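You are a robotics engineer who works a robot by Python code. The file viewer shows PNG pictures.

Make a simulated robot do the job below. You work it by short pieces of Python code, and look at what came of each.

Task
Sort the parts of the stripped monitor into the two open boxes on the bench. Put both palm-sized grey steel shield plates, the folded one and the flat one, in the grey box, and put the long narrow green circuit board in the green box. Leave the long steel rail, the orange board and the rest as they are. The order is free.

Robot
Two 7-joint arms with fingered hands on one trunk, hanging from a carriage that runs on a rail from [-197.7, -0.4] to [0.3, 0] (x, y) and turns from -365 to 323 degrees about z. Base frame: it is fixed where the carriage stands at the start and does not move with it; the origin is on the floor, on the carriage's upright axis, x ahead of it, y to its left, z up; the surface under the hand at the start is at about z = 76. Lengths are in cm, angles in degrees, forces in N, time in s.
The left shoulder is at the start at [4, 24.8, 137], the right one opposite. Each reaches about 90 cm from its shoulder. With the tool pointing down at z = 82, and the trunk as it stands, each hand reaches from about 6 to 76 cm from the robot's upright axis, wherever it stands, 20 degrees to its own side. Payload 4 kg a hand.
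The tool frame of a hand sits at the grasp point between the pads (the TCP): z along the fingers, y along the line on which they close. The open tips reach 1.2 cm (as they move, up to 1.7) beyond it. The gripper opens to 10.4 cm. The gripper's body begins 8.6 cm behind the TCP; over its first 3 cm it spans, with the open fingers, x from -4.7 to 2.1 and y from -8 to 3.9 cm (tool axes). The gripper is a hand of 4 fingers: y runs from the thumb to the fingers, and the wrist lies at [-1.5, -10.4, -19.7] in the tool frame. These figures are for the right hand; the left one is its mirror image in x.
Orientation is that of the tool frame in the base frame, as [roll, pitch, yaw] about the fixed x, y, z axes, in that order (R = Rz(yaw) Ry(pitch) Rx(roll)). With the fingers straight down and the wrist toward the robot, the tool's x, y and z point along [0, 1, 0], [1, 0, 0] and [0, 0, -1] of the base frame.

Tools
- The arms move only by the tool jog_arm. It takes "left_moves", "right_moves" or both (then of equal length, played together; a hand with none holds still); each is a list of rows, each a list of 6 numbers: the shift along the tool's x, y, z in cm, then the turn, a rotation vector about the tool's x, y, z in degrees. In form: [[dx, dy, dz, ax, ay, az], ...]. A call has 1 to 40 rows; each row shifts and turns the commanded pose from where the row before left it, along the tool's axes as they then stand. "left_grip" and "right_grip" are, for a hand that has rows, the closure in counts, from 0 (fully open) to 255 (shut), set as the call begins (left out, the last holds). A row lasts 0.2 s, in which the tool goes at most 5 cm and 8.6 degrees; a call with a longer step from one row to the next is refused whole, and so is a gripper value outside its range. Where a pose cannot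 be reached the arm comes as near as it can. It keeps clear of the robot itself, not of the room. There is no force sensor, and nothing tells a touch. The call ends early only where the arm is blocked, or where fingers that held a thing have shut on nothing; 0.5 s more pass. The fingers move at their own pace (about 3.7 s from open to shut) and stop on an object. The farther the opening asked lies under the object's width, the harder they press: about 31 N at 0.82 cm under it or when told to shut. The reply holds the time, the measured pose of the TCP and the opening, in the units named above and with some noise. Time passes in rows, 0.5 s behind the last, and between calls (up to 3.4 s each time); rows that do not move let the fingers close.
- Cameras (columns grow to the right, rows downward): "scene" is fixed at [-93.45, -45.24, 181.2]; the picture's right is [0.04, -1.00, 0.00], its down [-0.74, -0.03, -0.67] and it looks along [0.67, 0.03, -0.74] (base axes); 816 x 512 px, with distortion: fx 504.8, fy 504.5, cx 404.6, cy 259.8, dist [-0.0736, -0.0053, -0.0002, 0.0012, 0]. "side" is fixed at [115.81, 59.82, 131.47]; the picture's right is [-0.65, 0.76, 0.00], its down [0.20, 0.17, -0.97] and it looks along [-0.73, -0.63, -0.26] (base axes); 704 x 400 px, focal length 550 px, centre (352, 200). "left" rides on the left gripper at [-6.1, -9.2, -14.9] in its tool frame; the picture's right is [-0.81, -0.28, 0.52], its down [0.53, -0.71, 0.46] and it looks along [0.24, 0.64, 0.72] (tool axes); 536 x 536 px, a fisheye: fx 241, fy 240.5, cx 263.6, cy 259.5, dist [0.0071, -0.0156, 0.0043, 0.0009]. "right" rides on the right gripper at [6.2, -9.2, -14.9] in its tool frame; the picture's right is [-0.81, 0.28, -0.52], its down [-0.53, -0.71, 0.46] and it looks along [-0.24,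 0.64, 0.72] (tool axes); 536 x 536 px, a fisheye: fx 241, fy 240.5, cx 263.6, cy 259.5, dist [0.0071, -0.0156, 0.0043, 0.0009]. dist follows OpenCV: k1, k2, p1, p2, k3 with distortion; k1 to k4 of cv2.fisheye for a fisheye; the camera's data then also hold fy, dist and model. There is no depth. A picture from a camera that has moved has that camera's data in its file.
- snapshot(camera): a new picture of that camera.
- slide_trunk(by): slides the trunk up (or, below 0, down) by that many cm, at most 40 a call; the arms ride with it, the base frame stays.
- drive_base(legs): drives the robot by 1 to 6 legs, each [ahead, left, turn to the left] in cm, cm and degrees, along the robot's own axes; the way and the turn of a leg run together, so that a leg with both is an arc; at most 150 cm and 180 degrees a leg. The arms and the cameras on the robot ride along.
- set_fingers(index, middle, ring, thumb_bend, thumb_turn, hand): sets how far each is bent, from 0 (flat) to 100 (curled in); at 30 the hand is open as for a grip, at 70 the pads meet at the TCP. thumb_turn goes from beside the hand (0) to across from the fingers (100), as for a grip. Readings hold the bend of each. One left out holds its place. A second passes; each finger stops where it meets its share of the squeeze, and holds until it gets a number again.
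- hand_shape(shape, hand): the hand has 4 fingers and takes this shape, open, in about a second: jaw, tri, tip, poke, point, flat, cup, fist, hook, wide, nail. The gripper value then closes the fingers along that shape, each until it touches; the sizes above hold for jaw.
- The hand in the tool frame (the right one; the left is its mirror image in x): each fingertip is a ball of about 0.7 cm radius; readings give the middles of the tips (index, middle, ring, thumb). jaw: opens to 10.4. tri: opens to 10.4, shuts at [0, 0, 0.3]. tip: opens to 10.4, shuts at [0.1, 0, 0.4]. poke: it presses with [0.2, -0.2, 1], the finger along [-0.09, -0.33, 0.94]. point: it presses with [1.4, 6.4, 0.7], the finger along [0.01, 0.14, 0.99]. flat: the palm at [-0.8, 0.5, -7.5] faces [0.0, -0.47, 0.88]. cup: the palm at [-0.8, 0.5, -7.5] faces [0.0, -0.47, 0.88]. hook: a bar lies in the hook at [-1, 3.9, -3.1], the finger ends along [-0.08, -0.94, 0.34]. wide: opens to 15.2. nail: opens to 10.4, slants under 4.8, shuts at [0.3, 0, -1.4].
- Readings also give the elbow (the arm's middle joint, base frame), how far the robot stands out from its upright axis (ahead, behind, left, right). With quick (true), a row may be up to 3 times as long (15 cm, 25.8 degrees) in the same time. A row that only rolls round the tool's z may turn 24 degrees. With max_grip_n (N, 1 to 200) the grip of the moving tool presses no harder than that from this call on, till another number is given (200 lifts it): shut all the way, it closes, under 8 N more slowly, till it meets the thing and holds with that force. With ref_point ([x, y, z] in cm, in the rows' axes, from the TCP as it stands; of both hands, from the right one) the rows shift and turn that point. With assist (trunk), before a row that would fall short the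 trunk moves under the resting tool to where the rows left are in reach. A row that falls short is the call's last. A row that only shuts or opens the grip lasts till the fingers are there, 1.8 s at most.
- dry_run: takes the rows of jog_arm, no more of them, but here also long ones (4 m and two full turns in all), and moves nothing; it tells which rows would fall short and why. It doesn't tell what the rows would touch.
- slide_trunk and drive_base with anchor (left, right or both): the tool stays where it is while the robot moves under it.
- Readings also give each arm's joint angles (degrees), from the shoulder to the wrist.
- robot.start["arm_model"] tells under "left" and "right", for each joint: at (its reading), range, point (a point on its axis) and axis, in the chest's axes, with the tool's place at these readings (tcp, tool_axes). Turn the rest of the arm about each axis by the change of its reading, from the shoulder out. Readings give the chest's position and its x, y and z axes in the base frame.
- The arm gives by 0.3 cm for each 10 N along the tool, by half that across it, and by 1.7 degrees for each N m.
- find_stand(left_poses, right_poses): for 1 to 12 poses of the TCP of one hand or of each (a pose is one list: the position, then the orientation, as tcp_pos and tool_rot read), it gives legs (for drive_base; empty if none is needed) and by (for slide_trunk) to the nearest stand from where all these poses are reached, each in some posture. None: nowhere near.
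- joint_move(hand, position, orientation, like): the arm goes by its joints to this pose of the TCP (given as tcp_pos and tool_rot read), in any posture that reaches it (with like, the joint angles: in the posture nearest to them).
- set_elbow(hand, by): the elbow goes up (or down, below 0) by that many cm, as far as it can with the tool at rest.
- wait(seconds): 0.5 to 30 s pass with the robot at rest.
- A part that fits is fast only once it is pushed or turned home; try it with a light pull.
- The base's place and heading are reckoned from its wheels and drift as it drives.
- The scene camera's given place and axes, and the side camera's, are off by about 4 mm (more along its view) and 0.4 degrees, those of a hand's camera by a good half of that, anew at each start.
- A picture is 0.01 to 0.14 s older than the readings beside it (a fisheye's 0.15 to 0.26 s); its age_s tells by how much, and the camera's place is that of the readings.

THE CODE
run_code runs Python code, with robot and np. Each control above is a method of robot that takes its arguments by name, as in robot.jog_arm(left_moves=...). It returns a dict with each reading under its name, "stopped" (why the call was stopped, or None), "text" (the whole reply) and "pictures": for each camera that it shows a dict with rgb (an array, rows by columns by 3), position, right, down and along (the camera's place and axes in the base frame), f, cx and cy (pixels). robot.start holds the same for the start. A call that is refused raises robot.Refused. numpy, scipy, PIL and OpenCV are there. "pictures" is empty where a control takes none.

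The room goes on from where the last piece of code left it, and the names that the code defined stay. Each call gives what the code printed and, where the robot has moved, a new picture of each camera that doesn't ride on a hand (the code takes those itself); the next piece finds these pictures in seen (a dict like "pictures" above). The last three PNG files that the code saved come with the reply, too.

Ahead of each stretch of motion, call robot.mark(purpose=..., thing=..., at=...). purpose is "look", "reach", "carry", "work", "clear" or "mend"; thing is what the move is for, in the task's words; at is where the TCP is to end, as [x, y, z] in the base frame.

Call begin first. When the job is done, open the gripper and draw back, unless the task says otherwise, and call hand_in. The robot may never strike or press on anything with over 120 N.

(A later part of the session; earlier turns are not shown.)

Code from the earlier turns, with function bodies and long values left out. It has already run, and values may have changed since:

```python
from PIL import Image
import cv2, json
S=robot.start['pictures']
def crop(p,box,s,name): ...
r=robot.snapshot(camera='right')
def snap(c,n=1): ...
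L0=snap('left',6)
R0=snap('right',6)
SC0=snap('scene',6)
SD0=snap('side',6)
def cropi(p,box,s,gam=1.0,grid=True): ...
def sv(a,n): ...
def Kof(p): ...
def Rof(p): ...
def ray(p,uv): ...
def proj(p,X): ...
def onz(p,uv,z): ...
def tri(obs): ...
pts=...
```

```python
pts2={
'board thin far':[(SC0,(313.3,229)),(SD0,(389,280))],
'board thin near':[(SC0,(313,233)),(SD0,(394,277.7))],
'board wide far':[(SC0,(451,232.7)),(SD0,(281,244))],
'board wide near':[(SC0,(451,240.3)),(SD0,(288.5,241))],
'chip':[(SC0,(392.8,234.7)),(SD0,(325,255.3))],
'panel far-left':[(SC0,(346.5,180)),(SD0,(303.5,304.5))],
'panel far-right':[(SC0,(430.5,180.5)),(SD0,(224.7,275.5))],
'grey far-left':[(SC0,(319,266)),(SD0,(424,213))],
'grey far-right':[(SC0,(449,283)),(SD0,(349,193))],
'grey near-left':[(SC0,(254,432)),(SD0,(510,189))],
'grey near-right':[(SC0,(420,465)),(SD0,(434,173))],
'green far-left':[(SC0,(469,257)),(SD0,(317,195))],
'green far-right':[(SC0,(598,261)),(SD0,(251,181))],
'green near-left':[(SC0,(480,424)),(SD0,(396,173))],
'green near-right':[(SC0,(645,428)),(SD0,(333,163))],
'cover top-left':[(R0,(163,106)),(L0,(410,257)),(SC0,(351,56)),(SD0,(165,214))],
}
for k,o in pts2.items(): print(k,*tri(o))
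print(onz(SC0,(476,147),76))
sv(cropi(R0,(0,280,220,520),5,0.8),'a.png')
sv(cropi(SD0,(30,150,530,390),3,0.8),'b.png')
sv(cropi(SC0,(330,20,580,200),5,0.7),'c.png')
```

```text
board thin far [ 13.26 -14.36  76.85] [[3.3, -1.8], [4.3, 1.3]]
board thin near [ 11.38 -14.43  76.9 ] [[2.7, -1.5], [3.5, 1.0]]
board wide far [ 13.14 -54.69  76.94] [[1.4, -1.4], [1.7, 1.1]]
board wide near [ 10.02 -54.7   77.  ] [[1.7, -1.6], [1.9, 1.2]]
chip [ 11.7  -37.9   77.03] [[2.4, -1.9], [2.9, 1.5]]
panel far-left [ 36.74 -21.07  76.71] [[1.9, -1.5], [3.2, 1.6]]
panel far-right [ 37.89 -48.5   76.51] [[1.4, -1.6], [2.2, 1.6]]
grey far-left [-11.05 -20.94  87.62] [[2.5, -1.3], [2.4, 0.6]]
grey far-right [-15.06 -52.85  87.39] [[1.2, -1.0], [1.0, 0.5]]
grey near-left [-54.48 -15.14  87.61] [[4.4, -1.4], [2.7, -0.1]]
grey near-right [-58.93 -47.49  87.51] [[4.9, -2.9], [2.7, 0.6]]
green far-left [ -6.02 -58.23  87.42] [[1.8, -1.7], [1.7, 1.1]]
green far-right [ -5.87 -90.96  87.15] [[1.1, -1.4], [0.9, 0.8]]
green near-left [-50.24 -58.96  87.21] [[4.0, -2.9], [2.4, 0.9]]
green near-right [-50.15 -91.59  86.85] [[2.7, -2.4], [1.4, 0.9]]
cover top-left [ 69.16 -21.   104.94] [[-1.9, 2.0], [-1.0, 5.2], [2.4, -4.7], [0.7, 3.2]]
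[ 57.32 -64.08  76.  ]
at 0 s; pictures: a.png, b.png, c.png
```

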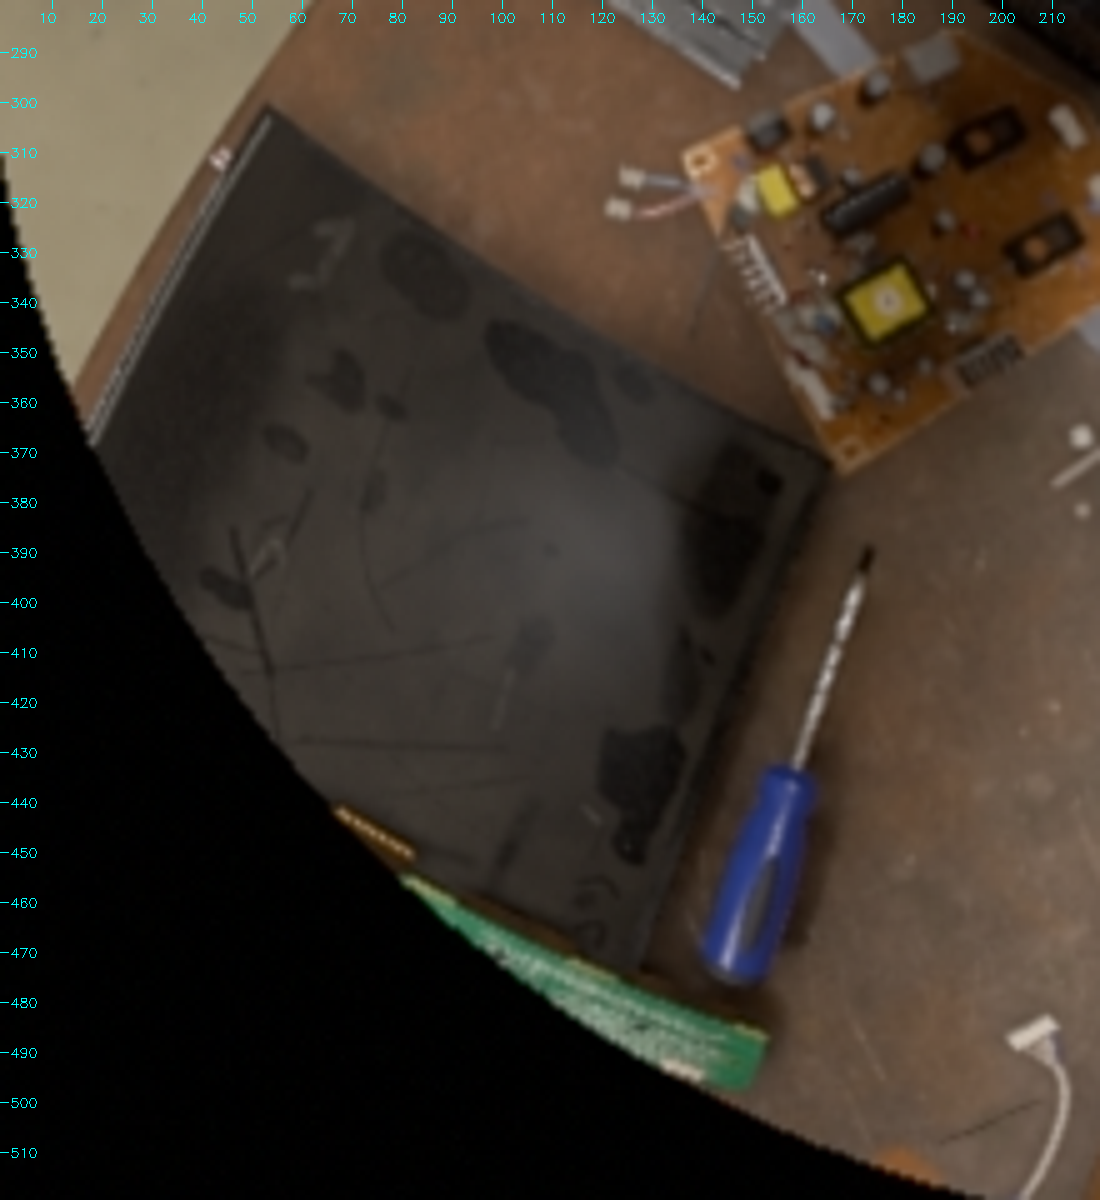

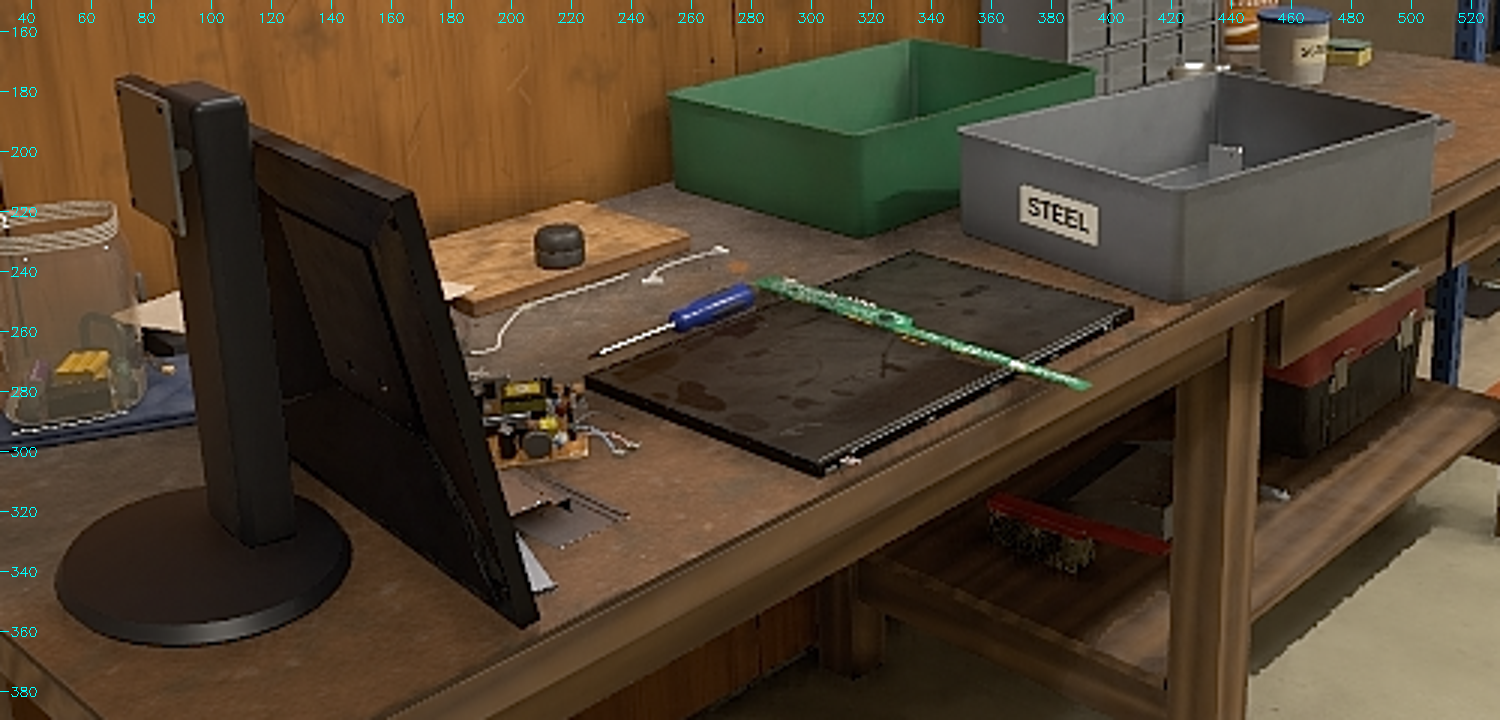

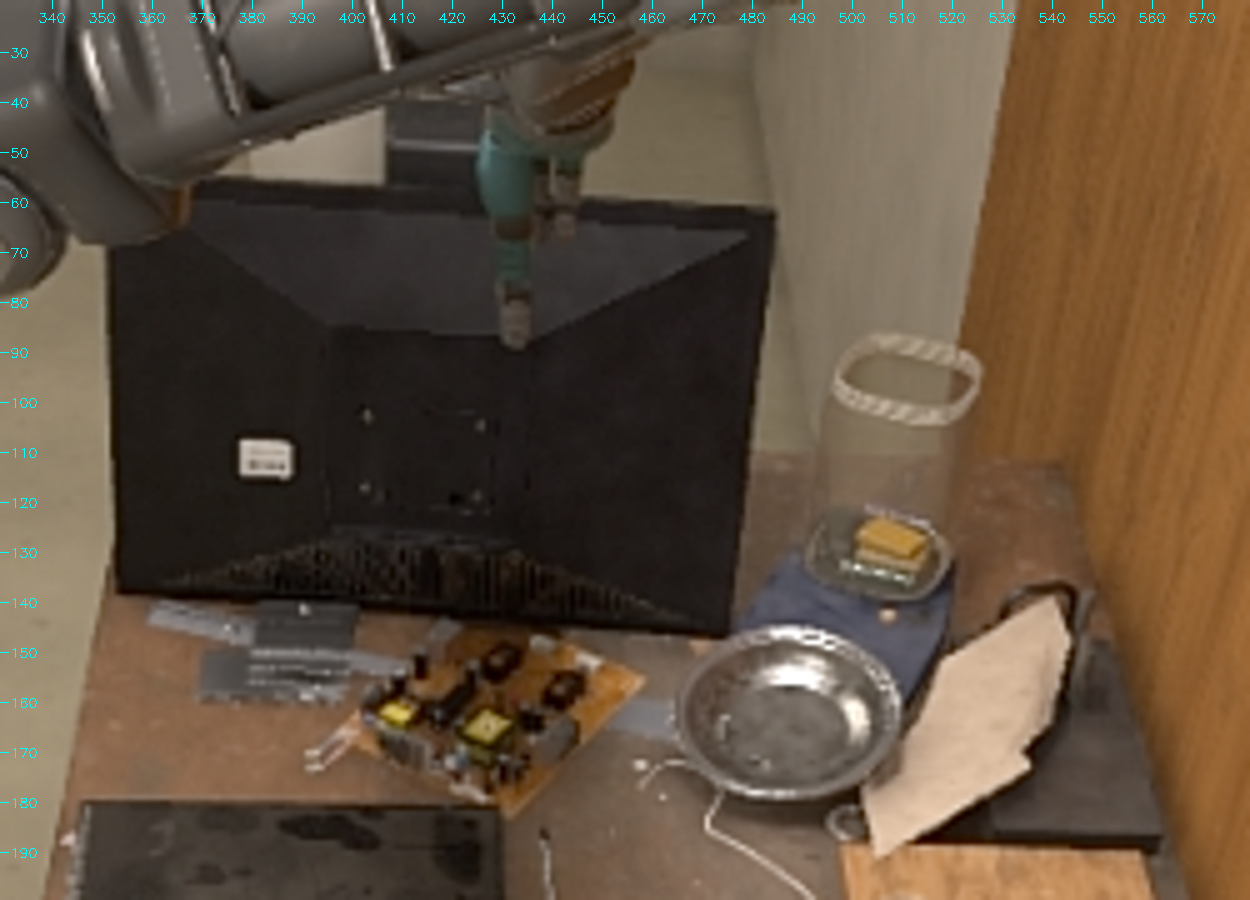

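```python
from scipy.optimize import least_squares
from scipy.spatial.transform import Rotation as Rot, Slerp
r=robot.snapshot(camera='right'); print(r.keys())
print([robot.snapshot(camera='right')['pictures']['right']['position'] for i in range(3)])
allp={**pts,**pts2}
for k in ['fold near-left','fold near-right','cover top-left','grey near-left','grey near-right','green near-left','green near-right','grey far-left','grey far-right','green far-left','green far-right']: allp.pop(k)
allp['board wide far']=allp['board wide far']+[(R0,(153.5,486))]
allp['board wide near']=allp['board wide near']+[(R0,(149.5,497.5))]
allp['panel far-left']=allp['panel far-left']+[(R0,(53,300))]
allp['panel far-right']=allp['panel far-right']+[(R0,(166.5,372))]
def adj(p,v):
    q=dict(p);R=Rot.from_rotvec(np.radians(v[3:6])).as_matrix()
    q['position']=p['position']+v[:3]
    for k in ['right','down','along']: q[k]=R@p[k]
    return q
cams=[R0,L0,SC0,SD0];sig=[(.25,.25),(.25,.25),(.5,.4),(.5,.4)]
names=list(allp)
def res(x):
    cs={id(c):adj(c,x[6*i:6*i+6]) for i,c in enumerate(cams)};out=[]
    for i in range(4): out+=list(x[6*i:6*i+3]/sig[i][0])+list(x[6*i+3:6*i+6]/sig[i][1])
    for j,n in enumerate(names):
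        X=x[24+3*j:27+3*j]
        for p,uv in allp[n]: out+=list((proj(cs[id(p)],X)[0]-uv)/0.6)
    return np.array(out)
x0=np.r_[np.zeros(24),np.concatenate([tri(allp[n])[0] for n in names])]
s=least_squares(res,x0,loss='soft_l1');print(s.cost,s.x[:24].reshape(4,6))
for j,n in enumerate(names): print(n,s.x[24+3*j:27+3*j])
R0a,L0a,SCa,SDa=[adj(c,s.x[6*i:6*i+6]) for i,c in enumerate(cams)]
vSC,vSD=s.x[12:18].copy(),s.x[18:24].copy()
def ortho(p,x0,x1,y0,y1,z,s,gam=0.8,st=2):
    # up = +x, left = +y
    xs=np.arange(x1,x0,-1/s);ys=np.arange(y1,y0,-1/s);X,Y=np.meshgrid(xs,ys,indexing='ij')
    uv=proj(p,np.c_[X.ravel(),Y.ravel(),np.full(X.size,z)]).reshape(X.shape+(2,)).astype(np.float32)
    a=cv2.remap(np.asarray(p['rgb'],np.float32),uv[...,0],uv[...,1],cv2.INTER_CUBIC)
    a=np.ascontiguousarray((255*(np.clip(a,0,255)/255)**gam).astype(np.uint8))
    for x in range(int(np.ceil(x0/st))*st,int(x1)+1,st):
        Yp=int((x1-x)*s);cv2.line(a,(0,Yp),(8,Yp),(0,255,255),1);cv2.putText(a,str(x),(10,Yp+5),0,0.45,(0,255,255),1)
        for y in range(int(np.ceil(y0/st))*st,int(y1)+1,st): cv2.circle(a,(int((y1-y)*s),Yp),1,(0,255,255),-1)
    for y in range(int(np.ceil(y0/st))*st,int(y1)+1,st):
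        Xp=int((y1-y)*s);cv2.line(a,(Xp,0),(Xp,8),(0,255,255),1);cv2.putText(a,str(y),(Xp-14,22),0,0.45,(0,255,255),1)
    return a
sv(np.vstack([ortho(c,6,20,-58,-12,77.3,28) for c in (SCa,SDa,R0a)]),'a.png')
sv(np.hstack([ortho(c,44,66,-48,-18,76.1,28) for c in (R0a,L0a)]),'b.png')
sv(cropi(SD0,(155,10,305,160),7,0.7),'c.png')
```

```text
dict_keys(['stopped', 'text', 'taken', 'pictures'])
[array([ 31.84, -42.43, 127.39]), array([ 31.84, -42.43, 127.39]), array([ 31.84, -42.43, 127.39])]
24.319652283925727 [[ 0.    0.    0.02 -0.05  0.03 -0.27]
 [-0.05 -0.04 -0.02 -0.04  0.08 -0.  ]
 [ 0.23 -0.29 -0.05  0.1  -0.28 -0.37]
 [-0.01  0.63  0.08 -0.09 -0.   -0.03]]
flat near-left [ 49.96 -27.53  75.92]
flat far-left [ 56.16 -27.46  75.94]
flat near-right [ 49.96 -38.01  75.86]
fold far-left [ 59.97 -31.48  77.55]
fold far-right [ 59.77 -38.52  77.56]
rail end near [ 59.34 -23.16  76.11]
cover corner [ 62.52 -20.81  76.2 ]
orange corner [ 46.08 -37.5   76.3 ]
board thin far [ 13.64 -14.55  77.28]
board thin near [ 11.79 -14.54  77.33]
board wide far [ 13.15 -55.02  77.38]
board wide near [ 10.06 -55.04  77.42]
chip [ 11.78 -38.13  77.49]
panel far-left [ 36.93 -21.3   77.17]
panel far-right [ 37.62 -48.99  76.91]
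at 0 s; pictures: a.png, b.png, c.png
```

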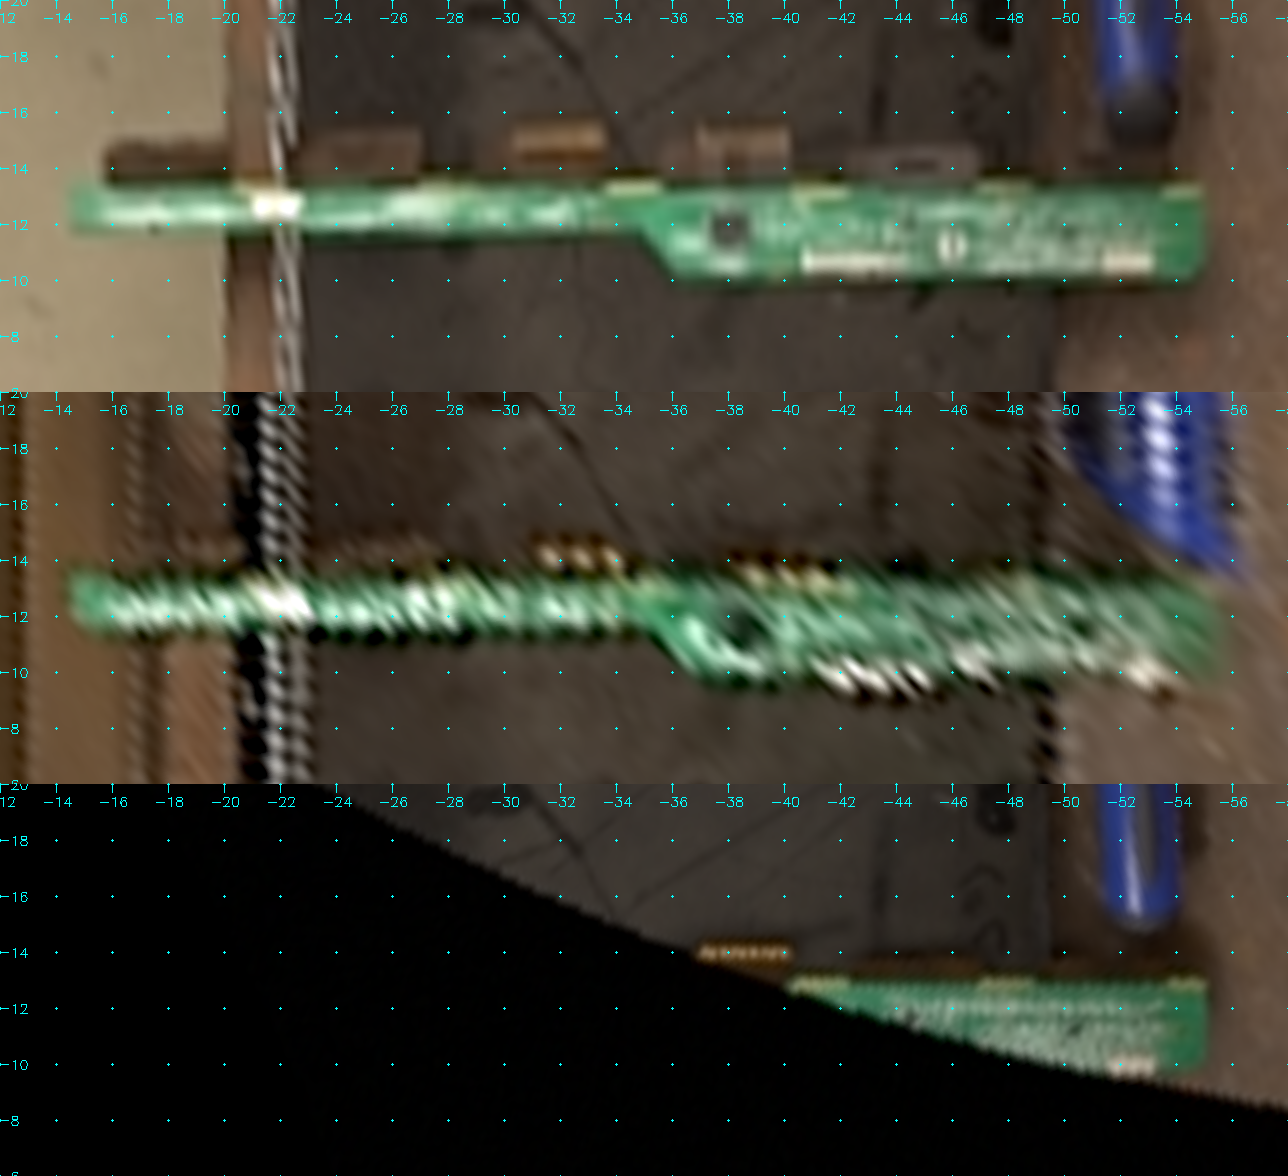

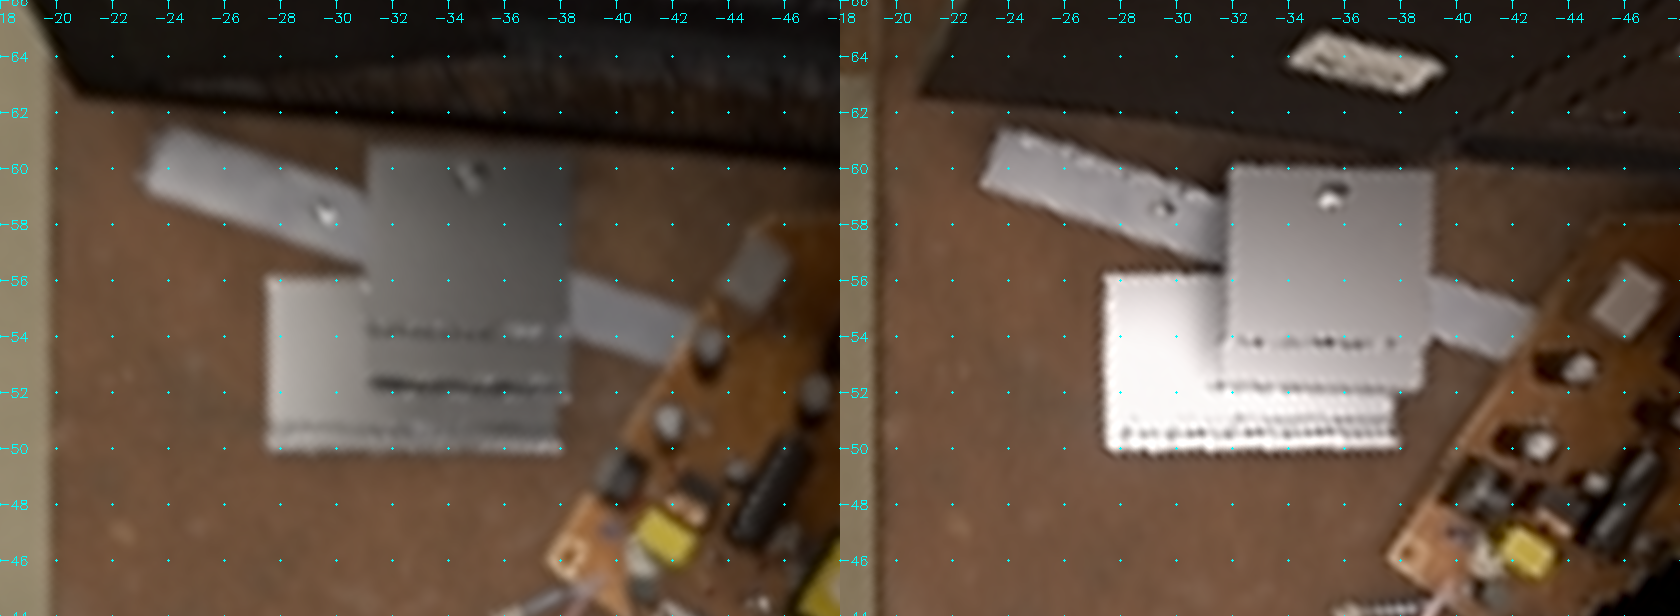

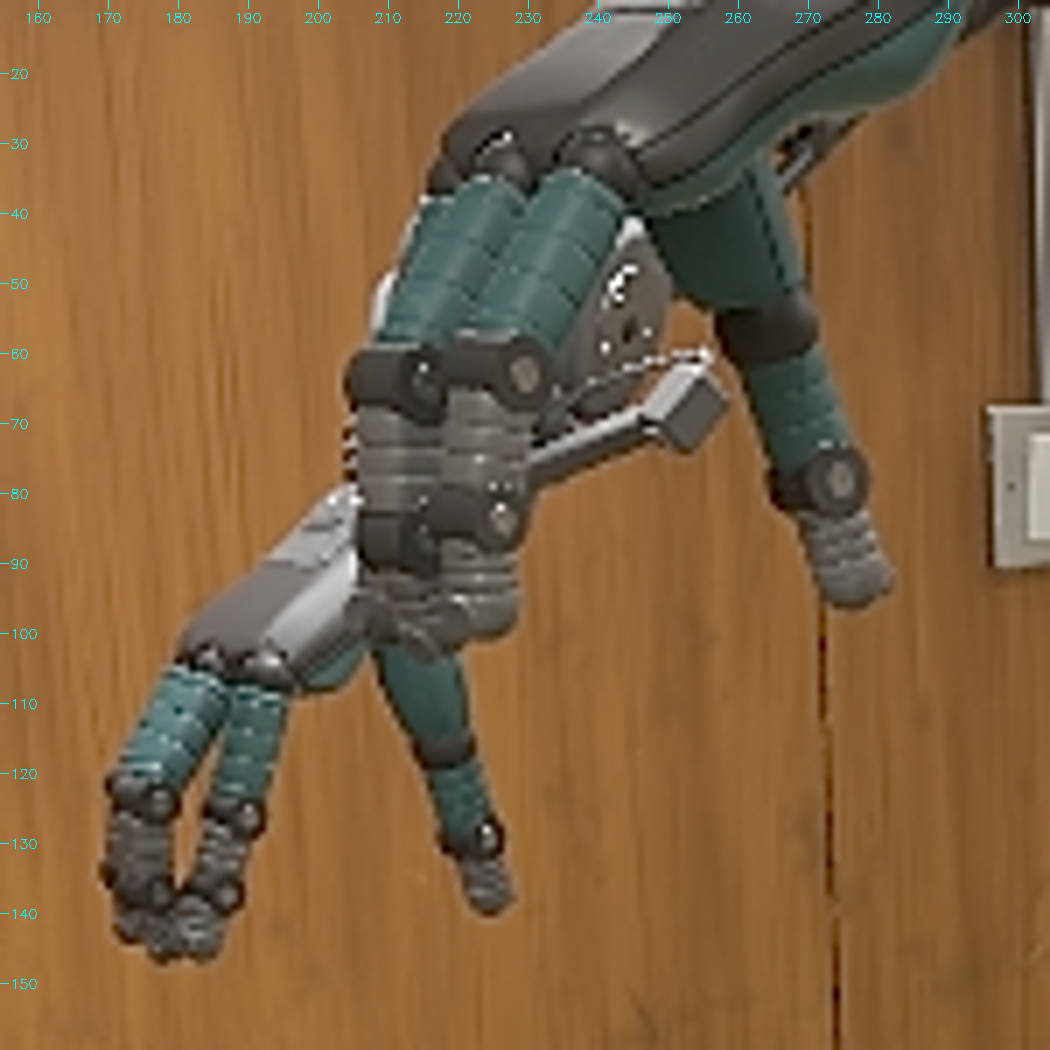

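```python
AM=robot.start['arm_model']
def fk(h,q):
    m=AM[h];R=np.eye(3);t=np.zeros(3);P=[]
    for i in range(7):
        p=np.array(m['point'][i]);a=np.array(m['axis'][i]);a=a/np.linalg.norm(a)
        P.append(R@p+t)
        Ri=Rot.from_rotvec(a*np.radians(q[i]-m['at'][i])).as_matrix()
        t=t+R@(p-Ri@p);R=R@Ri
    return R@np.array(m['tcp'])+t,R@np.array(m['tool_axes']).T,np.array(P)
def Rz(a): return Rot.from_euler('z',a,degrees=True).as_matrix()
def Ry(a): return Rot.from_euler('y',a,degrees=True).as_matrix()
def Rx(a): return Rot.from_euler('x',a,degrees=True).as_matrix()
D0=np.array([[0,1,0],[1,0,0],[0,0,-1.]]).T
def down(yaw): return Rz(yaw)@D0   # yaw = bearing of tool y
def ik(h,p,R,stand,q0):
    bx,hd,cz=stand;C=Rz(hd);c=np.array([bx,0,cz]);pl=C.T@(np.array(p)-c);Rl=C.T@R
    rg=np.array(AM[h]['range']);q0=np.clip(np.array(q0,float),rg[:,0]+3.1,rg[:,1]-3.1)
    def f(q):
        a,b,P=fk(h,q);return np.r_[a-pl,np.degrees(Rot.from_matrix(b@Rl.T).as_rotvec())*.5,(q-q0)*0.003]
    s=least_squares(f,q0,bounds=(rg[:,0]+3,rg[:,1]-3));P=fk(h,s.x)[2]
    return s.x.round(0),round(np.linalg.norm(s.fun[:6]),2),(C@P[3]+c).round(0),round(np.linalg.norm(P[5]-P[1]),1)
def rpy(R): return Rot.from_matrix(R).as_euler('xyz',degrees=True).round(2).tolist()
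def pose(p,R): return list(map(float,p))+rpy(R)
qR=AM['right']['at'];qL=AM['left']['at']
print('board',ik('right',[11.7,-37.8,77],down(0),(0,0,137),qR))
for st in [(0,0,127),(0,-45,130),(0,-60,128),(-5,-70,127),(-8,-90,125)]:
    print(st)
    print('  green',ik('right',[-28,-75,77],down(-90),st,qR))
    print('  L fold',ik('left',[56,-35,78],down(-90),st,qL))
    print('  L flat',ik('left',[53,-32,76],down(0),st,qL))
    print('  L grey',ik('left',[-30,-34,78],down(-140),st,qL))
    print('  R grey',ik('right',[-30,-34,78],down(-90),st,qR))
print('R fold',ik('right',[56,-35,78],down(-90),(0,0,130),qR),ik('right',[56,-35,78],down(90),(0,0,125),qR))
print('R flat',ik('right',[53,-32,76],down(0),(0,0,130),qR))
print(robot.find_stand(left_poses=[pose([56,-35,78],down(-90)),pose([53,-32,76],down(0)),pose([-30,-34,78],down(-140))],right_poses=[pose([-28,-75,77],down(-90))]))
# cover shape
for n,o in {'label':[(R0a,(162,215.5)),(L0a,(463.5,294.5)),(SCa,(382.6,111.3))]}.items(): print(n,*tri(o))
sv(cropi(R0,(100,90,340,340),4,0.45),'a.png')
sv(cropi(L0,(390,170,536,350),6,0.45),'b.png')
sv(ortho(SCa,-62,0,-98,-10,76.4,16,st=5),'c.png')
```

```text
board (array([-12.,  79., -81., 112., 122.,  50., -46.]), np.float64(0.01), array([  3., -56., 128.]), np.float64(42.9))
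(0, 0, 127)
  green (array([-52.,  76., -84.,  66., 129.,  50.,  70.]), np.float64(0.0), array([ -5., -55., 120.]), np.float64(60.1))
  L fold (array([ 59., -20., -90.,  33.,  92., -33., -49.]), np.float64(10.49), array([ 29.,  11., 112.]), np.float64(66.5))
  L flat (array([ 50., -20., -90.,  47.,  13., -58.,  87.]), np.float64(8.99), array([ 27.,  11., 108.]), np.float64(64.5))
  L grey (array([-40., -20., -90.,  61., -10., -54., -55.]), np.float64(4.16), array([-15.,  11., 104.]), np.float64(61.4))
  R grey (array([  26.,  106., -144.,  138.,   -9.,  -58.,  169.]), np.float64(21.52), array([ -1., -56., 133.]), np.float64(29.8))
(0, -45, 130)
  green (array([ -9.,  85., -45.,  75.,  21., -16., 102.]), np.float64(0.02), array([-36., -44., 125.]), np.float64(57.2))
  L fold (array([ 52.,  26., -74.,  54.,  80., -34., -28.]), np.float64(0.01), array([ 46.,   6., 112.]), np.float64(62.9))
  L flat (array([ 59.,  17., -98.,  63.,  30., -73., 113.]), np.float64(0.0), array([ 44.,   0., 113.]), np.float64(60.9))
  L grey (array([  2., -20., -90.,  69.,   5., -43.,  -6.]), np.float64(9.0), array([ 11.,   4., 101.]), np.float64(59.3))
  R grey (array([-16.,  89., -91., 125., -41., -74., 165.]), np.float64(0.01), array([-38., -43., 127.]), np.float64(36.5))
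(0, -60, 128)
  green (array([ 24.,  68., -53.,  71.,  43., -30.,  55.]), np.float64(0.0), array([-41., -37., 116.]), np.float64(58.7))
  L fold (array([ 58.,  54., -92.,  78.,  78., -22.,  -3.]), np.float64(0.01), array([ 54.,   5., 116.]), np.float64(56.5))
  L flat (array([ 58.,  40., -96.,  84.,  31., -79., 123.]), np.float64(0.0), array([ 51.,  -1., 113.]), np.float64(54.4))
  L grey (array([ 18., -20., -90.,  70.,   9., -46.,  14.]), np.float64(6.8), array([ 16.,  -6., 100.]), np.float64(59.0))
  R grey (array([ -1.,  95., -88., 132., -35., -62., 144.]), np.float64(0.01), array([-48., -32., 128.]), np.float64(33.4))
(-5, -70, 127)
  green (array([ 41.,  50., -60.,  64.,  38., -39.,  48.]), np.float64(0.0), array([-43., -35., 111.]), np.float64(60.5))
  L fold (array([ 48.,  68., -82.,  79.,  92., -20., -17.]), np.float64(0.01), array([ 51.,   4., 117.]), np.float64(56.1))
  L flat (array([ 58.,  57., -97.,  90.,  34., -74., 125.]), np.float64(0.0), array([ 50.,  -2., 116.]), np.float64(52.4))
  L grey (array([ 31., -20., -90.,  68.,  17., -53.,  24.]), np.float64(0.53), array([ 12., -14., 102.]), np.float64(59.6))
  R grey (array([ -1.,  87., -71., 135., -20., -62., 119.]), np.float64(0.01), array([-57., -24., 122.]), np.float64(31.7))
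(-8, -90, 125)
  green (array([-63., 144.,  24.,  96.,  38., -18., 105.]), np.float64(20.22), array([-51., -29., 135.]), np.float64(49.8))
  L fold (array([ 34.,  96., -87.,  88.,   3.,   8.,  87.]), np.float64(0.02), array([ 49.,  -4., 125.]), np.float64(53.1))
  L flat (array([  62.,   87., -111.,  103.,   36.,  -65.,  136.]), np.float64(0.0), array([ 49.,  -8., 122.]), np.float64(47.1))
  L grey (array([  62.,   -3., -109.,   89.,   26.,  -54.,   67.]), np.float64(0.0), array([ 12., -32., 109.]), np.float64(52.7))
  R grey (array([  6.,  64., -59., 131.,  -2., -63.,  78.]), np.float64(0.0), array([-61.,  -7., 109.]), np.float64(33.6))
R fold (array([ 46.,  33., -69.,  66.,  27., -93., 127.]), np.float64(0.0), array([ 25., -40., 111.]), np.float64(59.9)) (array([ 46.,  42., -53.,  52., 100., -76., -97.]), np.float64(0.01), array([ 24., -45., 108.]), np.float64(63.5))
R flat (array([ 24.,  52., -56.,  90.,  22., -40.,  52.]), np.float64(0.0), array([ 15., -49., 111.]), np.float64(52.3))
{'stopped': None, 'text': 'legs: [[-15.0, -0.03, 0.0], [0.0, 0.0, -60.0]]\nby: -30.0', 'legs': [[-15.0, -0.03, 0.0], [0.0, 0.0, -60.0]], 'by': -30.0, 'pictures': {}}
label [ 62.06 -32.03  87.77] [[-0.4, -0.2], [0.1, -0.4], [0.1, 0.1]]
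at 0 s; pictures: scene, side, a.png, b.png, c.png
```

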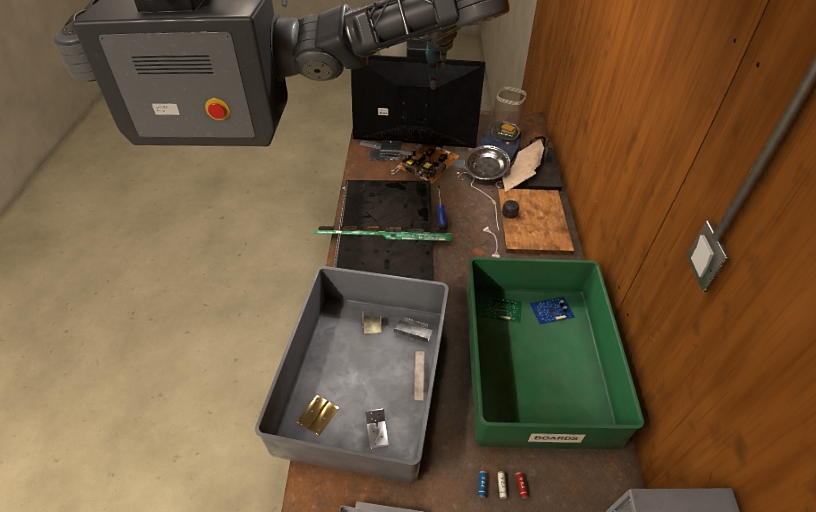

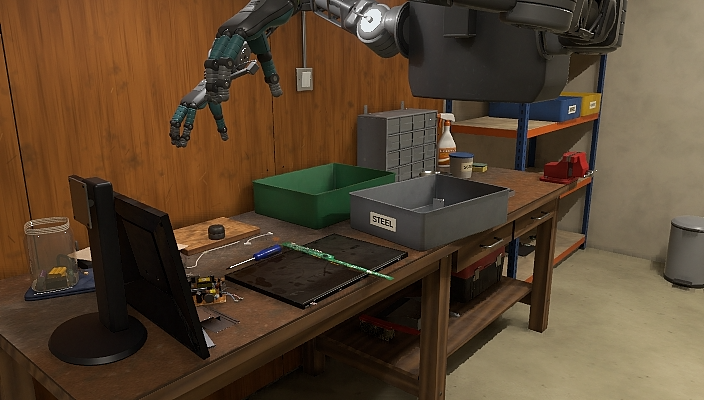

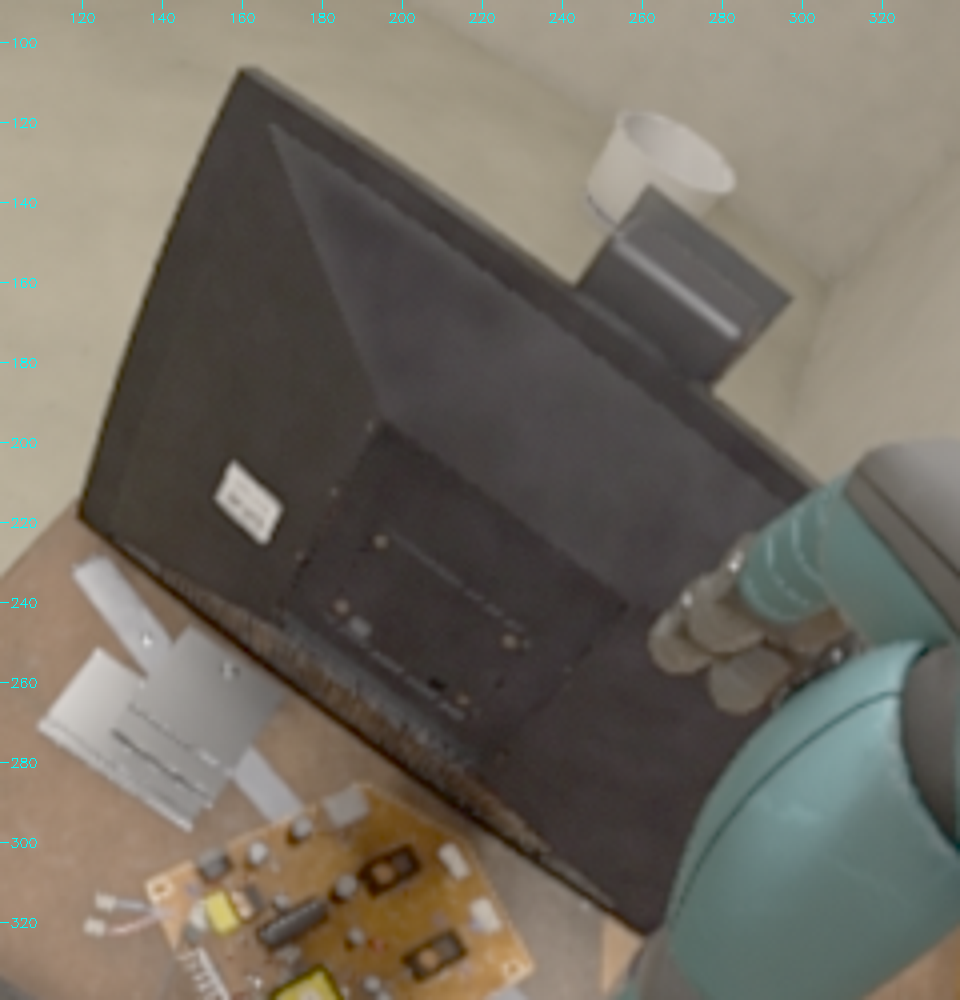

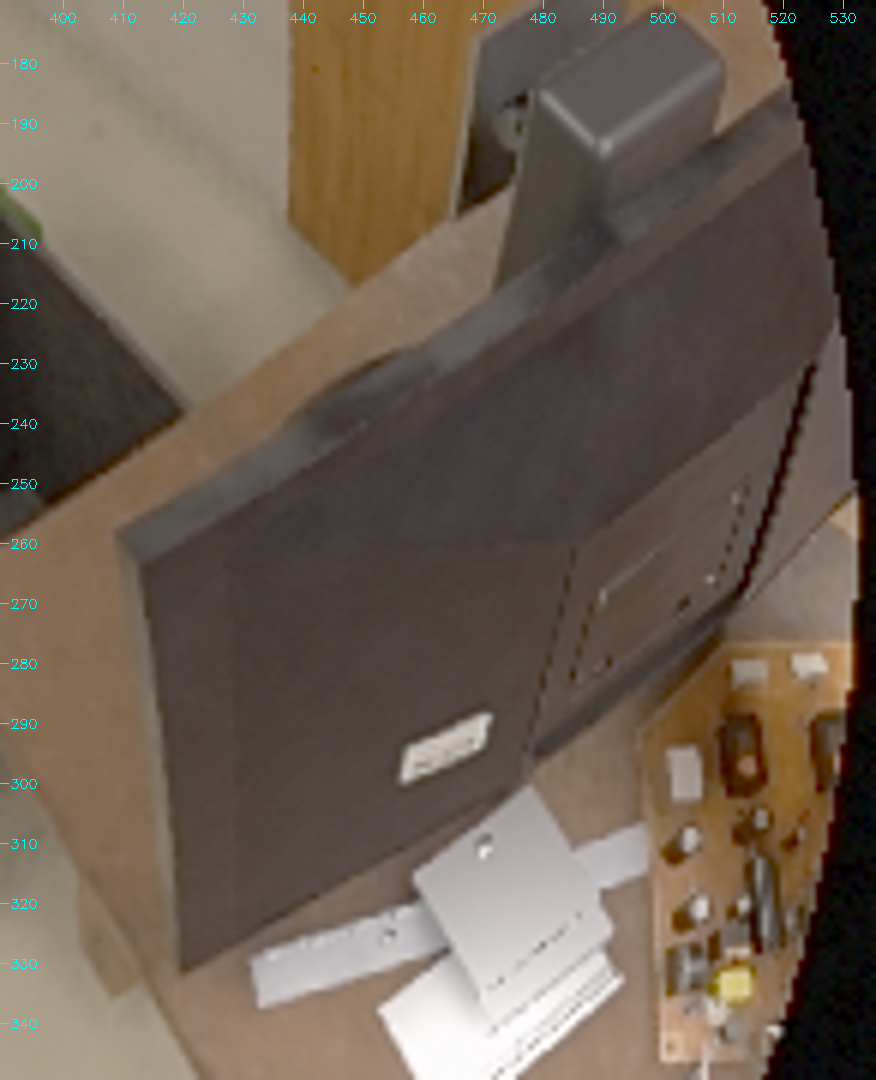

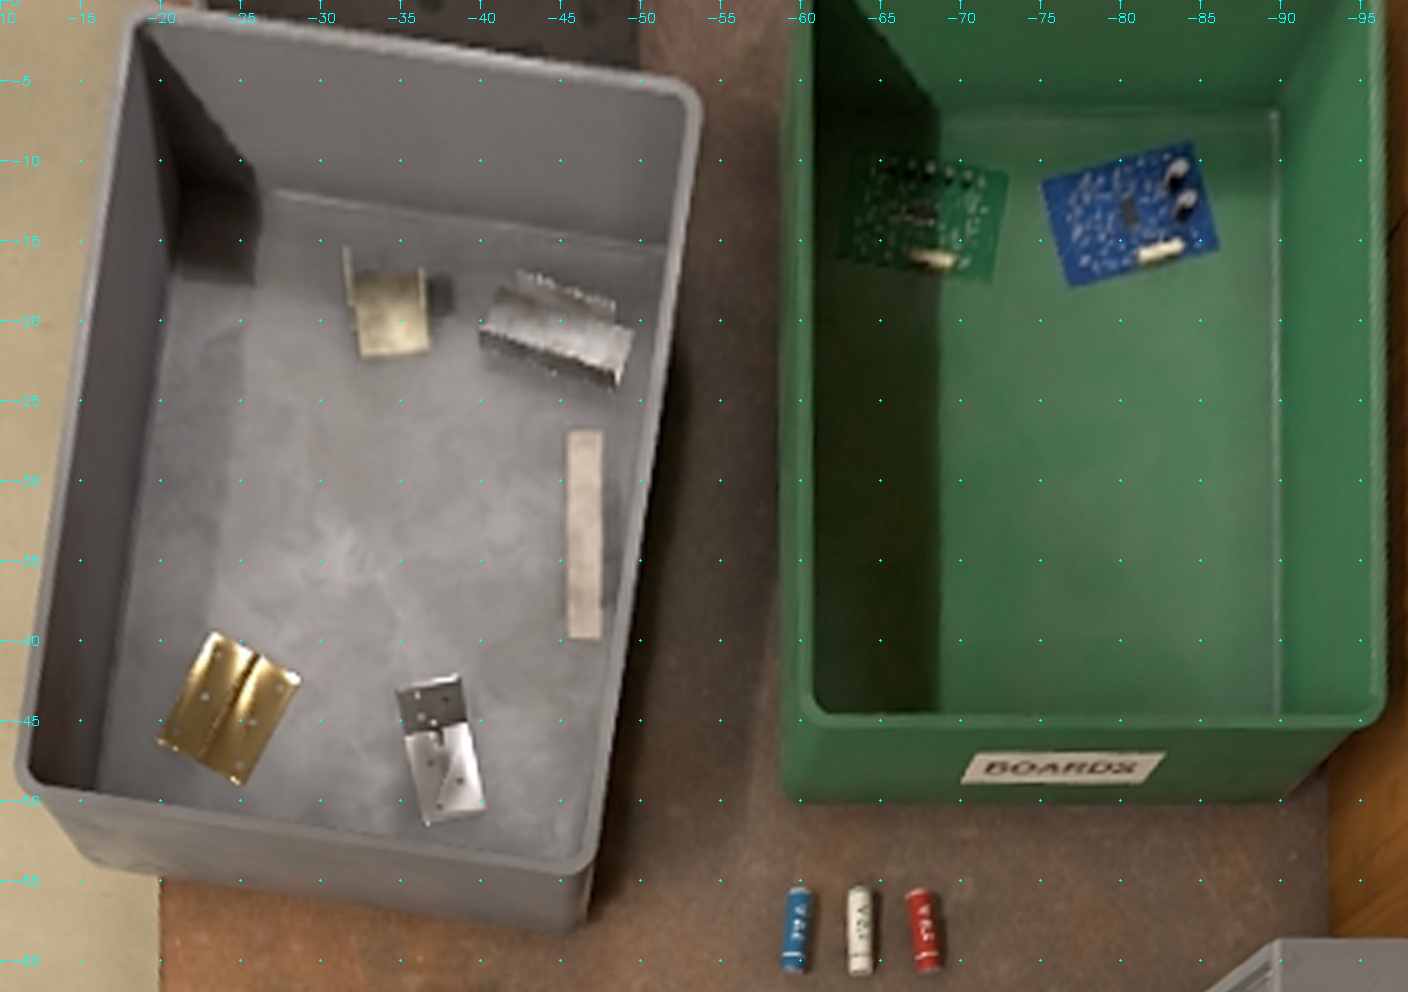

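```python
for n,o in {'bulge LL':[(R0a,(169,241)),(L0a,(477.5,295.5)),(SCa,(395,123))],'bulge UL':[(R0a,(195,195)),(L0a,(485,260)),(SCa,(395.5,84.5))],'top-left':[(R0a,(160,106.5)),(L0a,(413,263.5))],'bulge UR':[(R0a,(256,241)),(L0a,(525,230)),(SCa,(437,87))]}.items(): print(n,*tri(o))
from scipy.interpolate import CubicSpline, PchipInterpolator
def meas(r,h): return np.array(r[h+'_tcp_pos'],float),Rot.from_euler('xyz',r[h+'_tool_rot'],degrees=True).as_matrix()
CMD={h:meas(robot.start,h) for h in ['left','right']}
last=robot.start
def path(start,wps,step=3.5,ang=7.0,n=None,ease=True):
    P=np.array([start[0]]+[np.array(w[0],float) for w in wps]);Rs=Rot.from_matrix([start[1]]+[w[1] for w in wps])
    d=np.maximum(np.linalg.norm(np.diff(P,axis=0),axis=1)/step,np.degrees((Rs[:-1].inv()*Rs[1:]).magnitude())/ang)
    t=np.r_[0,np.cumsum(np.maximum(d,1e-3))];T=t[-1]
    if n is None: n=int(np.ceil(T))+(2 if ease else 0)
    w=np.ones(n)
    if ease and n>=4: w[0]=w[-1]=.35;w[1]=w[-2]=.72
    u=np.minimum(np.cumsum(w)/w.sum()*T,T)
    f=PchipInterpolator(t,P);sl=Slerp(t,Rs)
    return [(f(x),sl(x).as_matrix()) for x in u]
def rows_of(start,ps):
    p,R=start;out=[]
    for q,Q in ps:
        out.append(list(map(float,np.r_[R.T@(q-p),np.degrees(Rot.from_matrix(R.T@Q).as_rotvec())])));p,R=q,Q
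    return out
def tips(r,h):
    p,R=meas(r,h);return p+np.array(r[h+'_fingertips'])@R.T
def show(r,h):
    print('stopped',r['stopped'],'t',r['clock'],'| tcp',r[h+'_tcp_pos'],r[h+'_tool_rot'],'cmd',CMD[h][0],rpy(CMD[h][1]),'w',r[h+'_gripper_width'])
    print('  q',r[h+'_joint angles'],'elbow',r[h+'_elbow'],'chest',r['chest position'],r['robot x, y, heading'],'bend',r[h+'_bend'])
    print('  tips tool',r[h+'_fingertips'],'\n  tips base',tips(r,h).round(2).tolist())
def go(h,wps,grip=None,dry=False,step=3.5,ang=7.0,n=None,ease=True,**kw):
    global last
    ps=path(CMD[h],wps,step,ang,n,ease);rows=rows_of(CMD[h],ps)
    if dry: print(len(rows),robot.dry_run(**{h+'_moves':rows})['text']);return
    a={h+'_moves':rows,**kw}
    if grip is not None: a[h+'_grip']=int(grip)
    r=robot.jog_arm(**a);last=r
    CMD[h]=ps[-1] if not r['stopped'] else meas(r,h)
    show(r,h)
    if r['stopped']: print(r['text'])
    return r
def cnt(w): return int(round(255*(1-w/10.4)))
Rf=Ry(-8)@down(-90);print(Rf)
gF=np.array([56.4,-35.0,77.6])
preF=gF-Rf[:,2]*8
go('right',[([50.5,-37.5,97],Ry(-6)@down(-72)),(preF,Rf),(gF,Rf)],dry=True)
for st in [(0,-60,137),(-8,-65,137),(-14,-75,137)]:
    print(st)
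    q=[46,33,-69,66,27,-93,127]
    print('  R grey',ik('right',[-32,-39,78],down(-100),st,q),ik('right',[-32,-39,93],down(-100),st,q))
    s2=(st[0],st[1],125)
    print('  R board',ik('right',[11.8,-37.6,77],down(0),st,qR),ik('right',[11.8,-37.6,77],down(0),s2,qR))
    print('  R green',ik('right',[-31.5,-75.5,77],down(-57),s2,[40,50,-60,64,38,-39,48]))
    print('  L stay',ik('left',[63.4,-4.5,126],down(0),st,qL))
    print('  L flat',ik('left',[53,-32,76],down(0),s2,qL))
    print('  L grey',ik('left',[-29,-27,77],down(-140),s2,qL))
```

```text
bulge LL [ 60.08 -36.2   84.41] [[0.6, 0.1], [0.2, -0.1], [-0.5, 0.1]]
bulge UL [ 62.95 -36.48  97.26] [[0.7, -1.1], [0.5, -0.2], [-0.2, 0.7]]
top-left [ 68.28 -21.33 105.59] [[-0.5, 0.1], [0.1, -0.6]]
bulge UR [ 61.62 -50.16  97.21] [[0.3, -0.4], [0.6, -1.6], [-0.8, 1.1]]
[[ 0.99  0.    0.14]
 [ 0.   -1.    0.  ]
 [ 0.14  0.   -0.99]]
19 every row is in reach
right fingertips at the last pose, as now bent (base frame): [[56.9, -40.6, 77.4], [55.2, -40.7, 77.1], [53.5, -40.7, 77.3], [56.3, -28.9, 77.5]]
(0, -60, 137)
  R grey (array([ 15.,  82., -99., 112., -25., -58., 149.]), np.float64(0.0), array([-46., -33., 130.]), np.float64(43.0)) (array([ 21., 108., -98., 138., -21., -55., 140.]), np.float64(0.0), array([-48., -29., 144.]), np.float64(29.9))
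  R board (array([ 28.,  41., -78.,  93.,  41., -28.,  -2.]), np.float64(0.0), array([-29., -37., 114.]), np.float64(50.9)) (array([ 33.,  50., -74., 114.,  43., -41.,   5.]), np.float64(0.0), array([-33., -39., 106.]), np.float64(42.1))
  R green (array([ 10.,  62., -19.,  59.,  93., -37., -37.]), np.float64(0.01), array([-41., -35., 110.]), np.float64(61.9))
  L stay (array([ 98., 107., -81., 132.,  63., -99.,  78.]), np.float64(0.0), array([ 48.,  31., 137.]), np.float64(33.0))
  L flat (array([ 60.,  43., -96.,  89.,  33., -82., 122.]), np.float64(0.0), array([ 52.,  -1., 112.]), np.float64(52.7))
  L grey (array([  9., -20., -90.,  75.,   1., -56.,  13.]), np.float64(2.99), array([14., -2., 96.]), np.float64(57.3))
(-8, -65, 137)
  R grey (array([ 21.,  72., -95., 114., -15., -64., 133.]), np.float64(0.0), array([-54., -31., 125.]), np.float64(41.9)) (array([ 25.,  93., -90., 141.,  -6., -68., 123.]), np.float64(0.14), array([-58., -28., 136.]), np.float64(28.5))
  R board (array([ 36.,  23., -83.,  79.,  47., -30.,  -5.]), np.float64(0.0), array([-30., -35., 112.]), np.float64(56.2)) (array([ 43.,  31., -80., 100.,  46., -45.,   4.]), np.float64(0.0), array([-33., -38., 104.]), np.float64(48.3))
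  R green (array([ 31.,  57., -44.,  62.,  81., -35., -20.]), np.float64(0.01), array([-47., -36., 110.]), np.float64(61.2))
  L stay (array([ 98., 112., -82., 120.,  60., -93.,  68.]), np.float64(0.0), array([ 40.,  29., 136.]), np.float64(39.0))
  L flat (array([ 61.,  53., -95.,  84.,  35., -73., 117.]), np.float64(0.0), array([ 46.,  -0., 114.]), np.float64(54.3))
  L grey (array([  55.,  -20., -117.,   85.,   26.,  -51.,   57.]), np.float64(0.0), array([ 14., -20., 107.]), np.float64(54.0))
(-14, -75, 137)
  R grey (array([ 30.,  58., -95., 111.,  -8., -68., 118.]), np.float64(0.0), array([-59., -26., 120.]), np.float64(43.6)) (array([ 34.,  72., -86., 137.,   3., -79., 108.]), np.float64(0.0), array([-64., -25., 127.]), np.float64(30.8))
  R board (array([ 41.,   1., -86.,  56.,  60., -31., -22.]), np.float64(0.01), array([-29., -30., 113.]), np.float64(62.6)) (array([ 49.,  10., -85.,  80.,  53., -45.,  -5.]), np.float64(0.0), array([-33., -35., 104.]), np.float64(55.6))
  R green (array([ 47.,  36., -53.,  50.,  70., -39., -18.]), np.float64(0.01), array([-48., -35., 108.]), np.float64(63.9))
  L stay (array([100., 124., -81., 111.,  59., -89.,  57.]), np.float64(0.0), array([ 35.,  25., 135.]), np.float64(43.2))
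  L flat (array([ 60.,  68., -98.,  84.,  39., -65., 118.]), np.float64(0.0), array([ 42.,  -2., 117.]), np.float64(54.3))
  L grey (array([  60.,   -4., -116.,  100.,   20.,  -55.,   65.]), np.float64(0.0), array([ 13., -25., 108.]), np.float64(48.4))
at 0 s; pictures: scene, side
```

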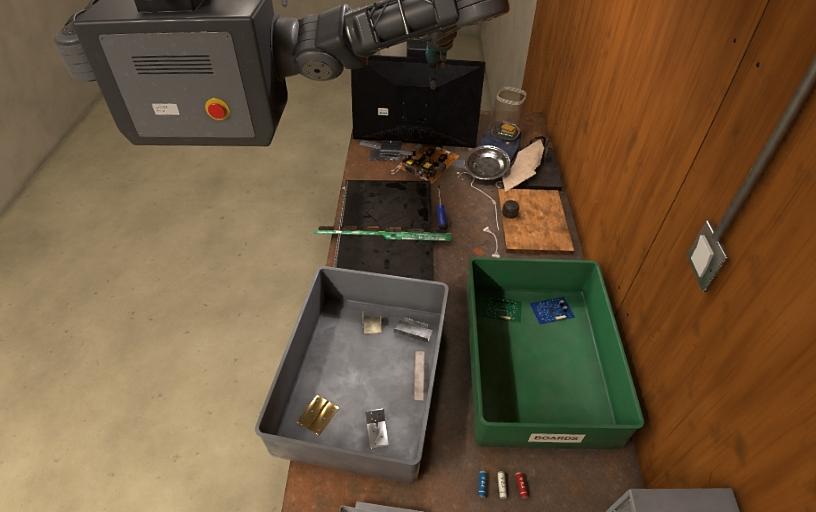

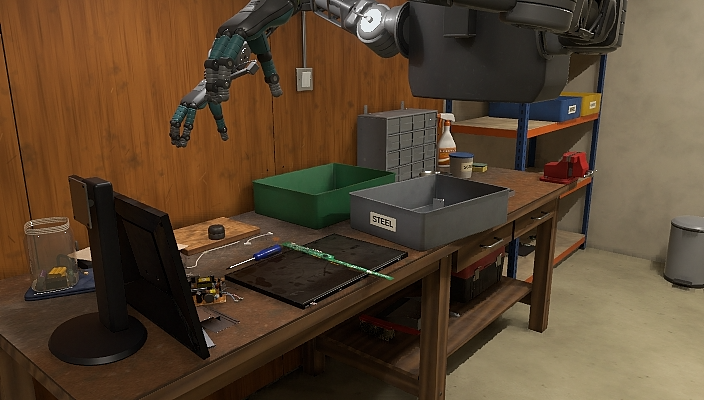

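```python
Rf=Ry(-7)@down(-91)
preF=gF-Rf[:,2]*5.5
robot.mark(purpose='reach',thing='folded steel shield plate',at=gF.tolist())
r=go('right',[([51,-37.5,96],Ry(-6)@down(-74)),(preF,Rf)],grip=cnt(8.8))
R1=snap('right',6);SD1=snap('side',4);SC1=snap('scene',4)
sv(cropi(R1,(0,0,536,536),2,0.8),'a.png')
sv(cropi(R1,(130,230,330,430),6,0.8),'b.png')
sv(ortho(R1,46,64,-44,-24,77.55,50,st=1),'c.png')
```

```text
stopped None t 3.9 | tcp [55.65, -34.82, 83.11] [-179.8, -7.0, -1.0] cmd [ 55.73 -35.    83.06] [-179.88, -7.0, -1.01] w 8.73
  q [34.2, 30.5, -54.5, 69.8, 12.3, -90.7, 127.8] elbow [21.79, -38.97, 113.8] chest [-0.01, 0.13, 136.95] [-0.08, 0.18, 0.3] bend [36.0, 36.0, 36.0, 37.0, 98.0]
  tips tool [[0.55, 5.07, 0.39], [-1.1, 5.08, 0.39], [-2.65, 5.24, 0.04], [0.03, -5.18, 0.24]] 
  tips base [[56.16, -39.9, 82.77], [54.52, -39.88, 82.57], [52.94, -40.01, 82.73], [55.8, -29.64, 82.89]]
at 4 s; pictures: scene, side, a.png, b.png, c.png
```

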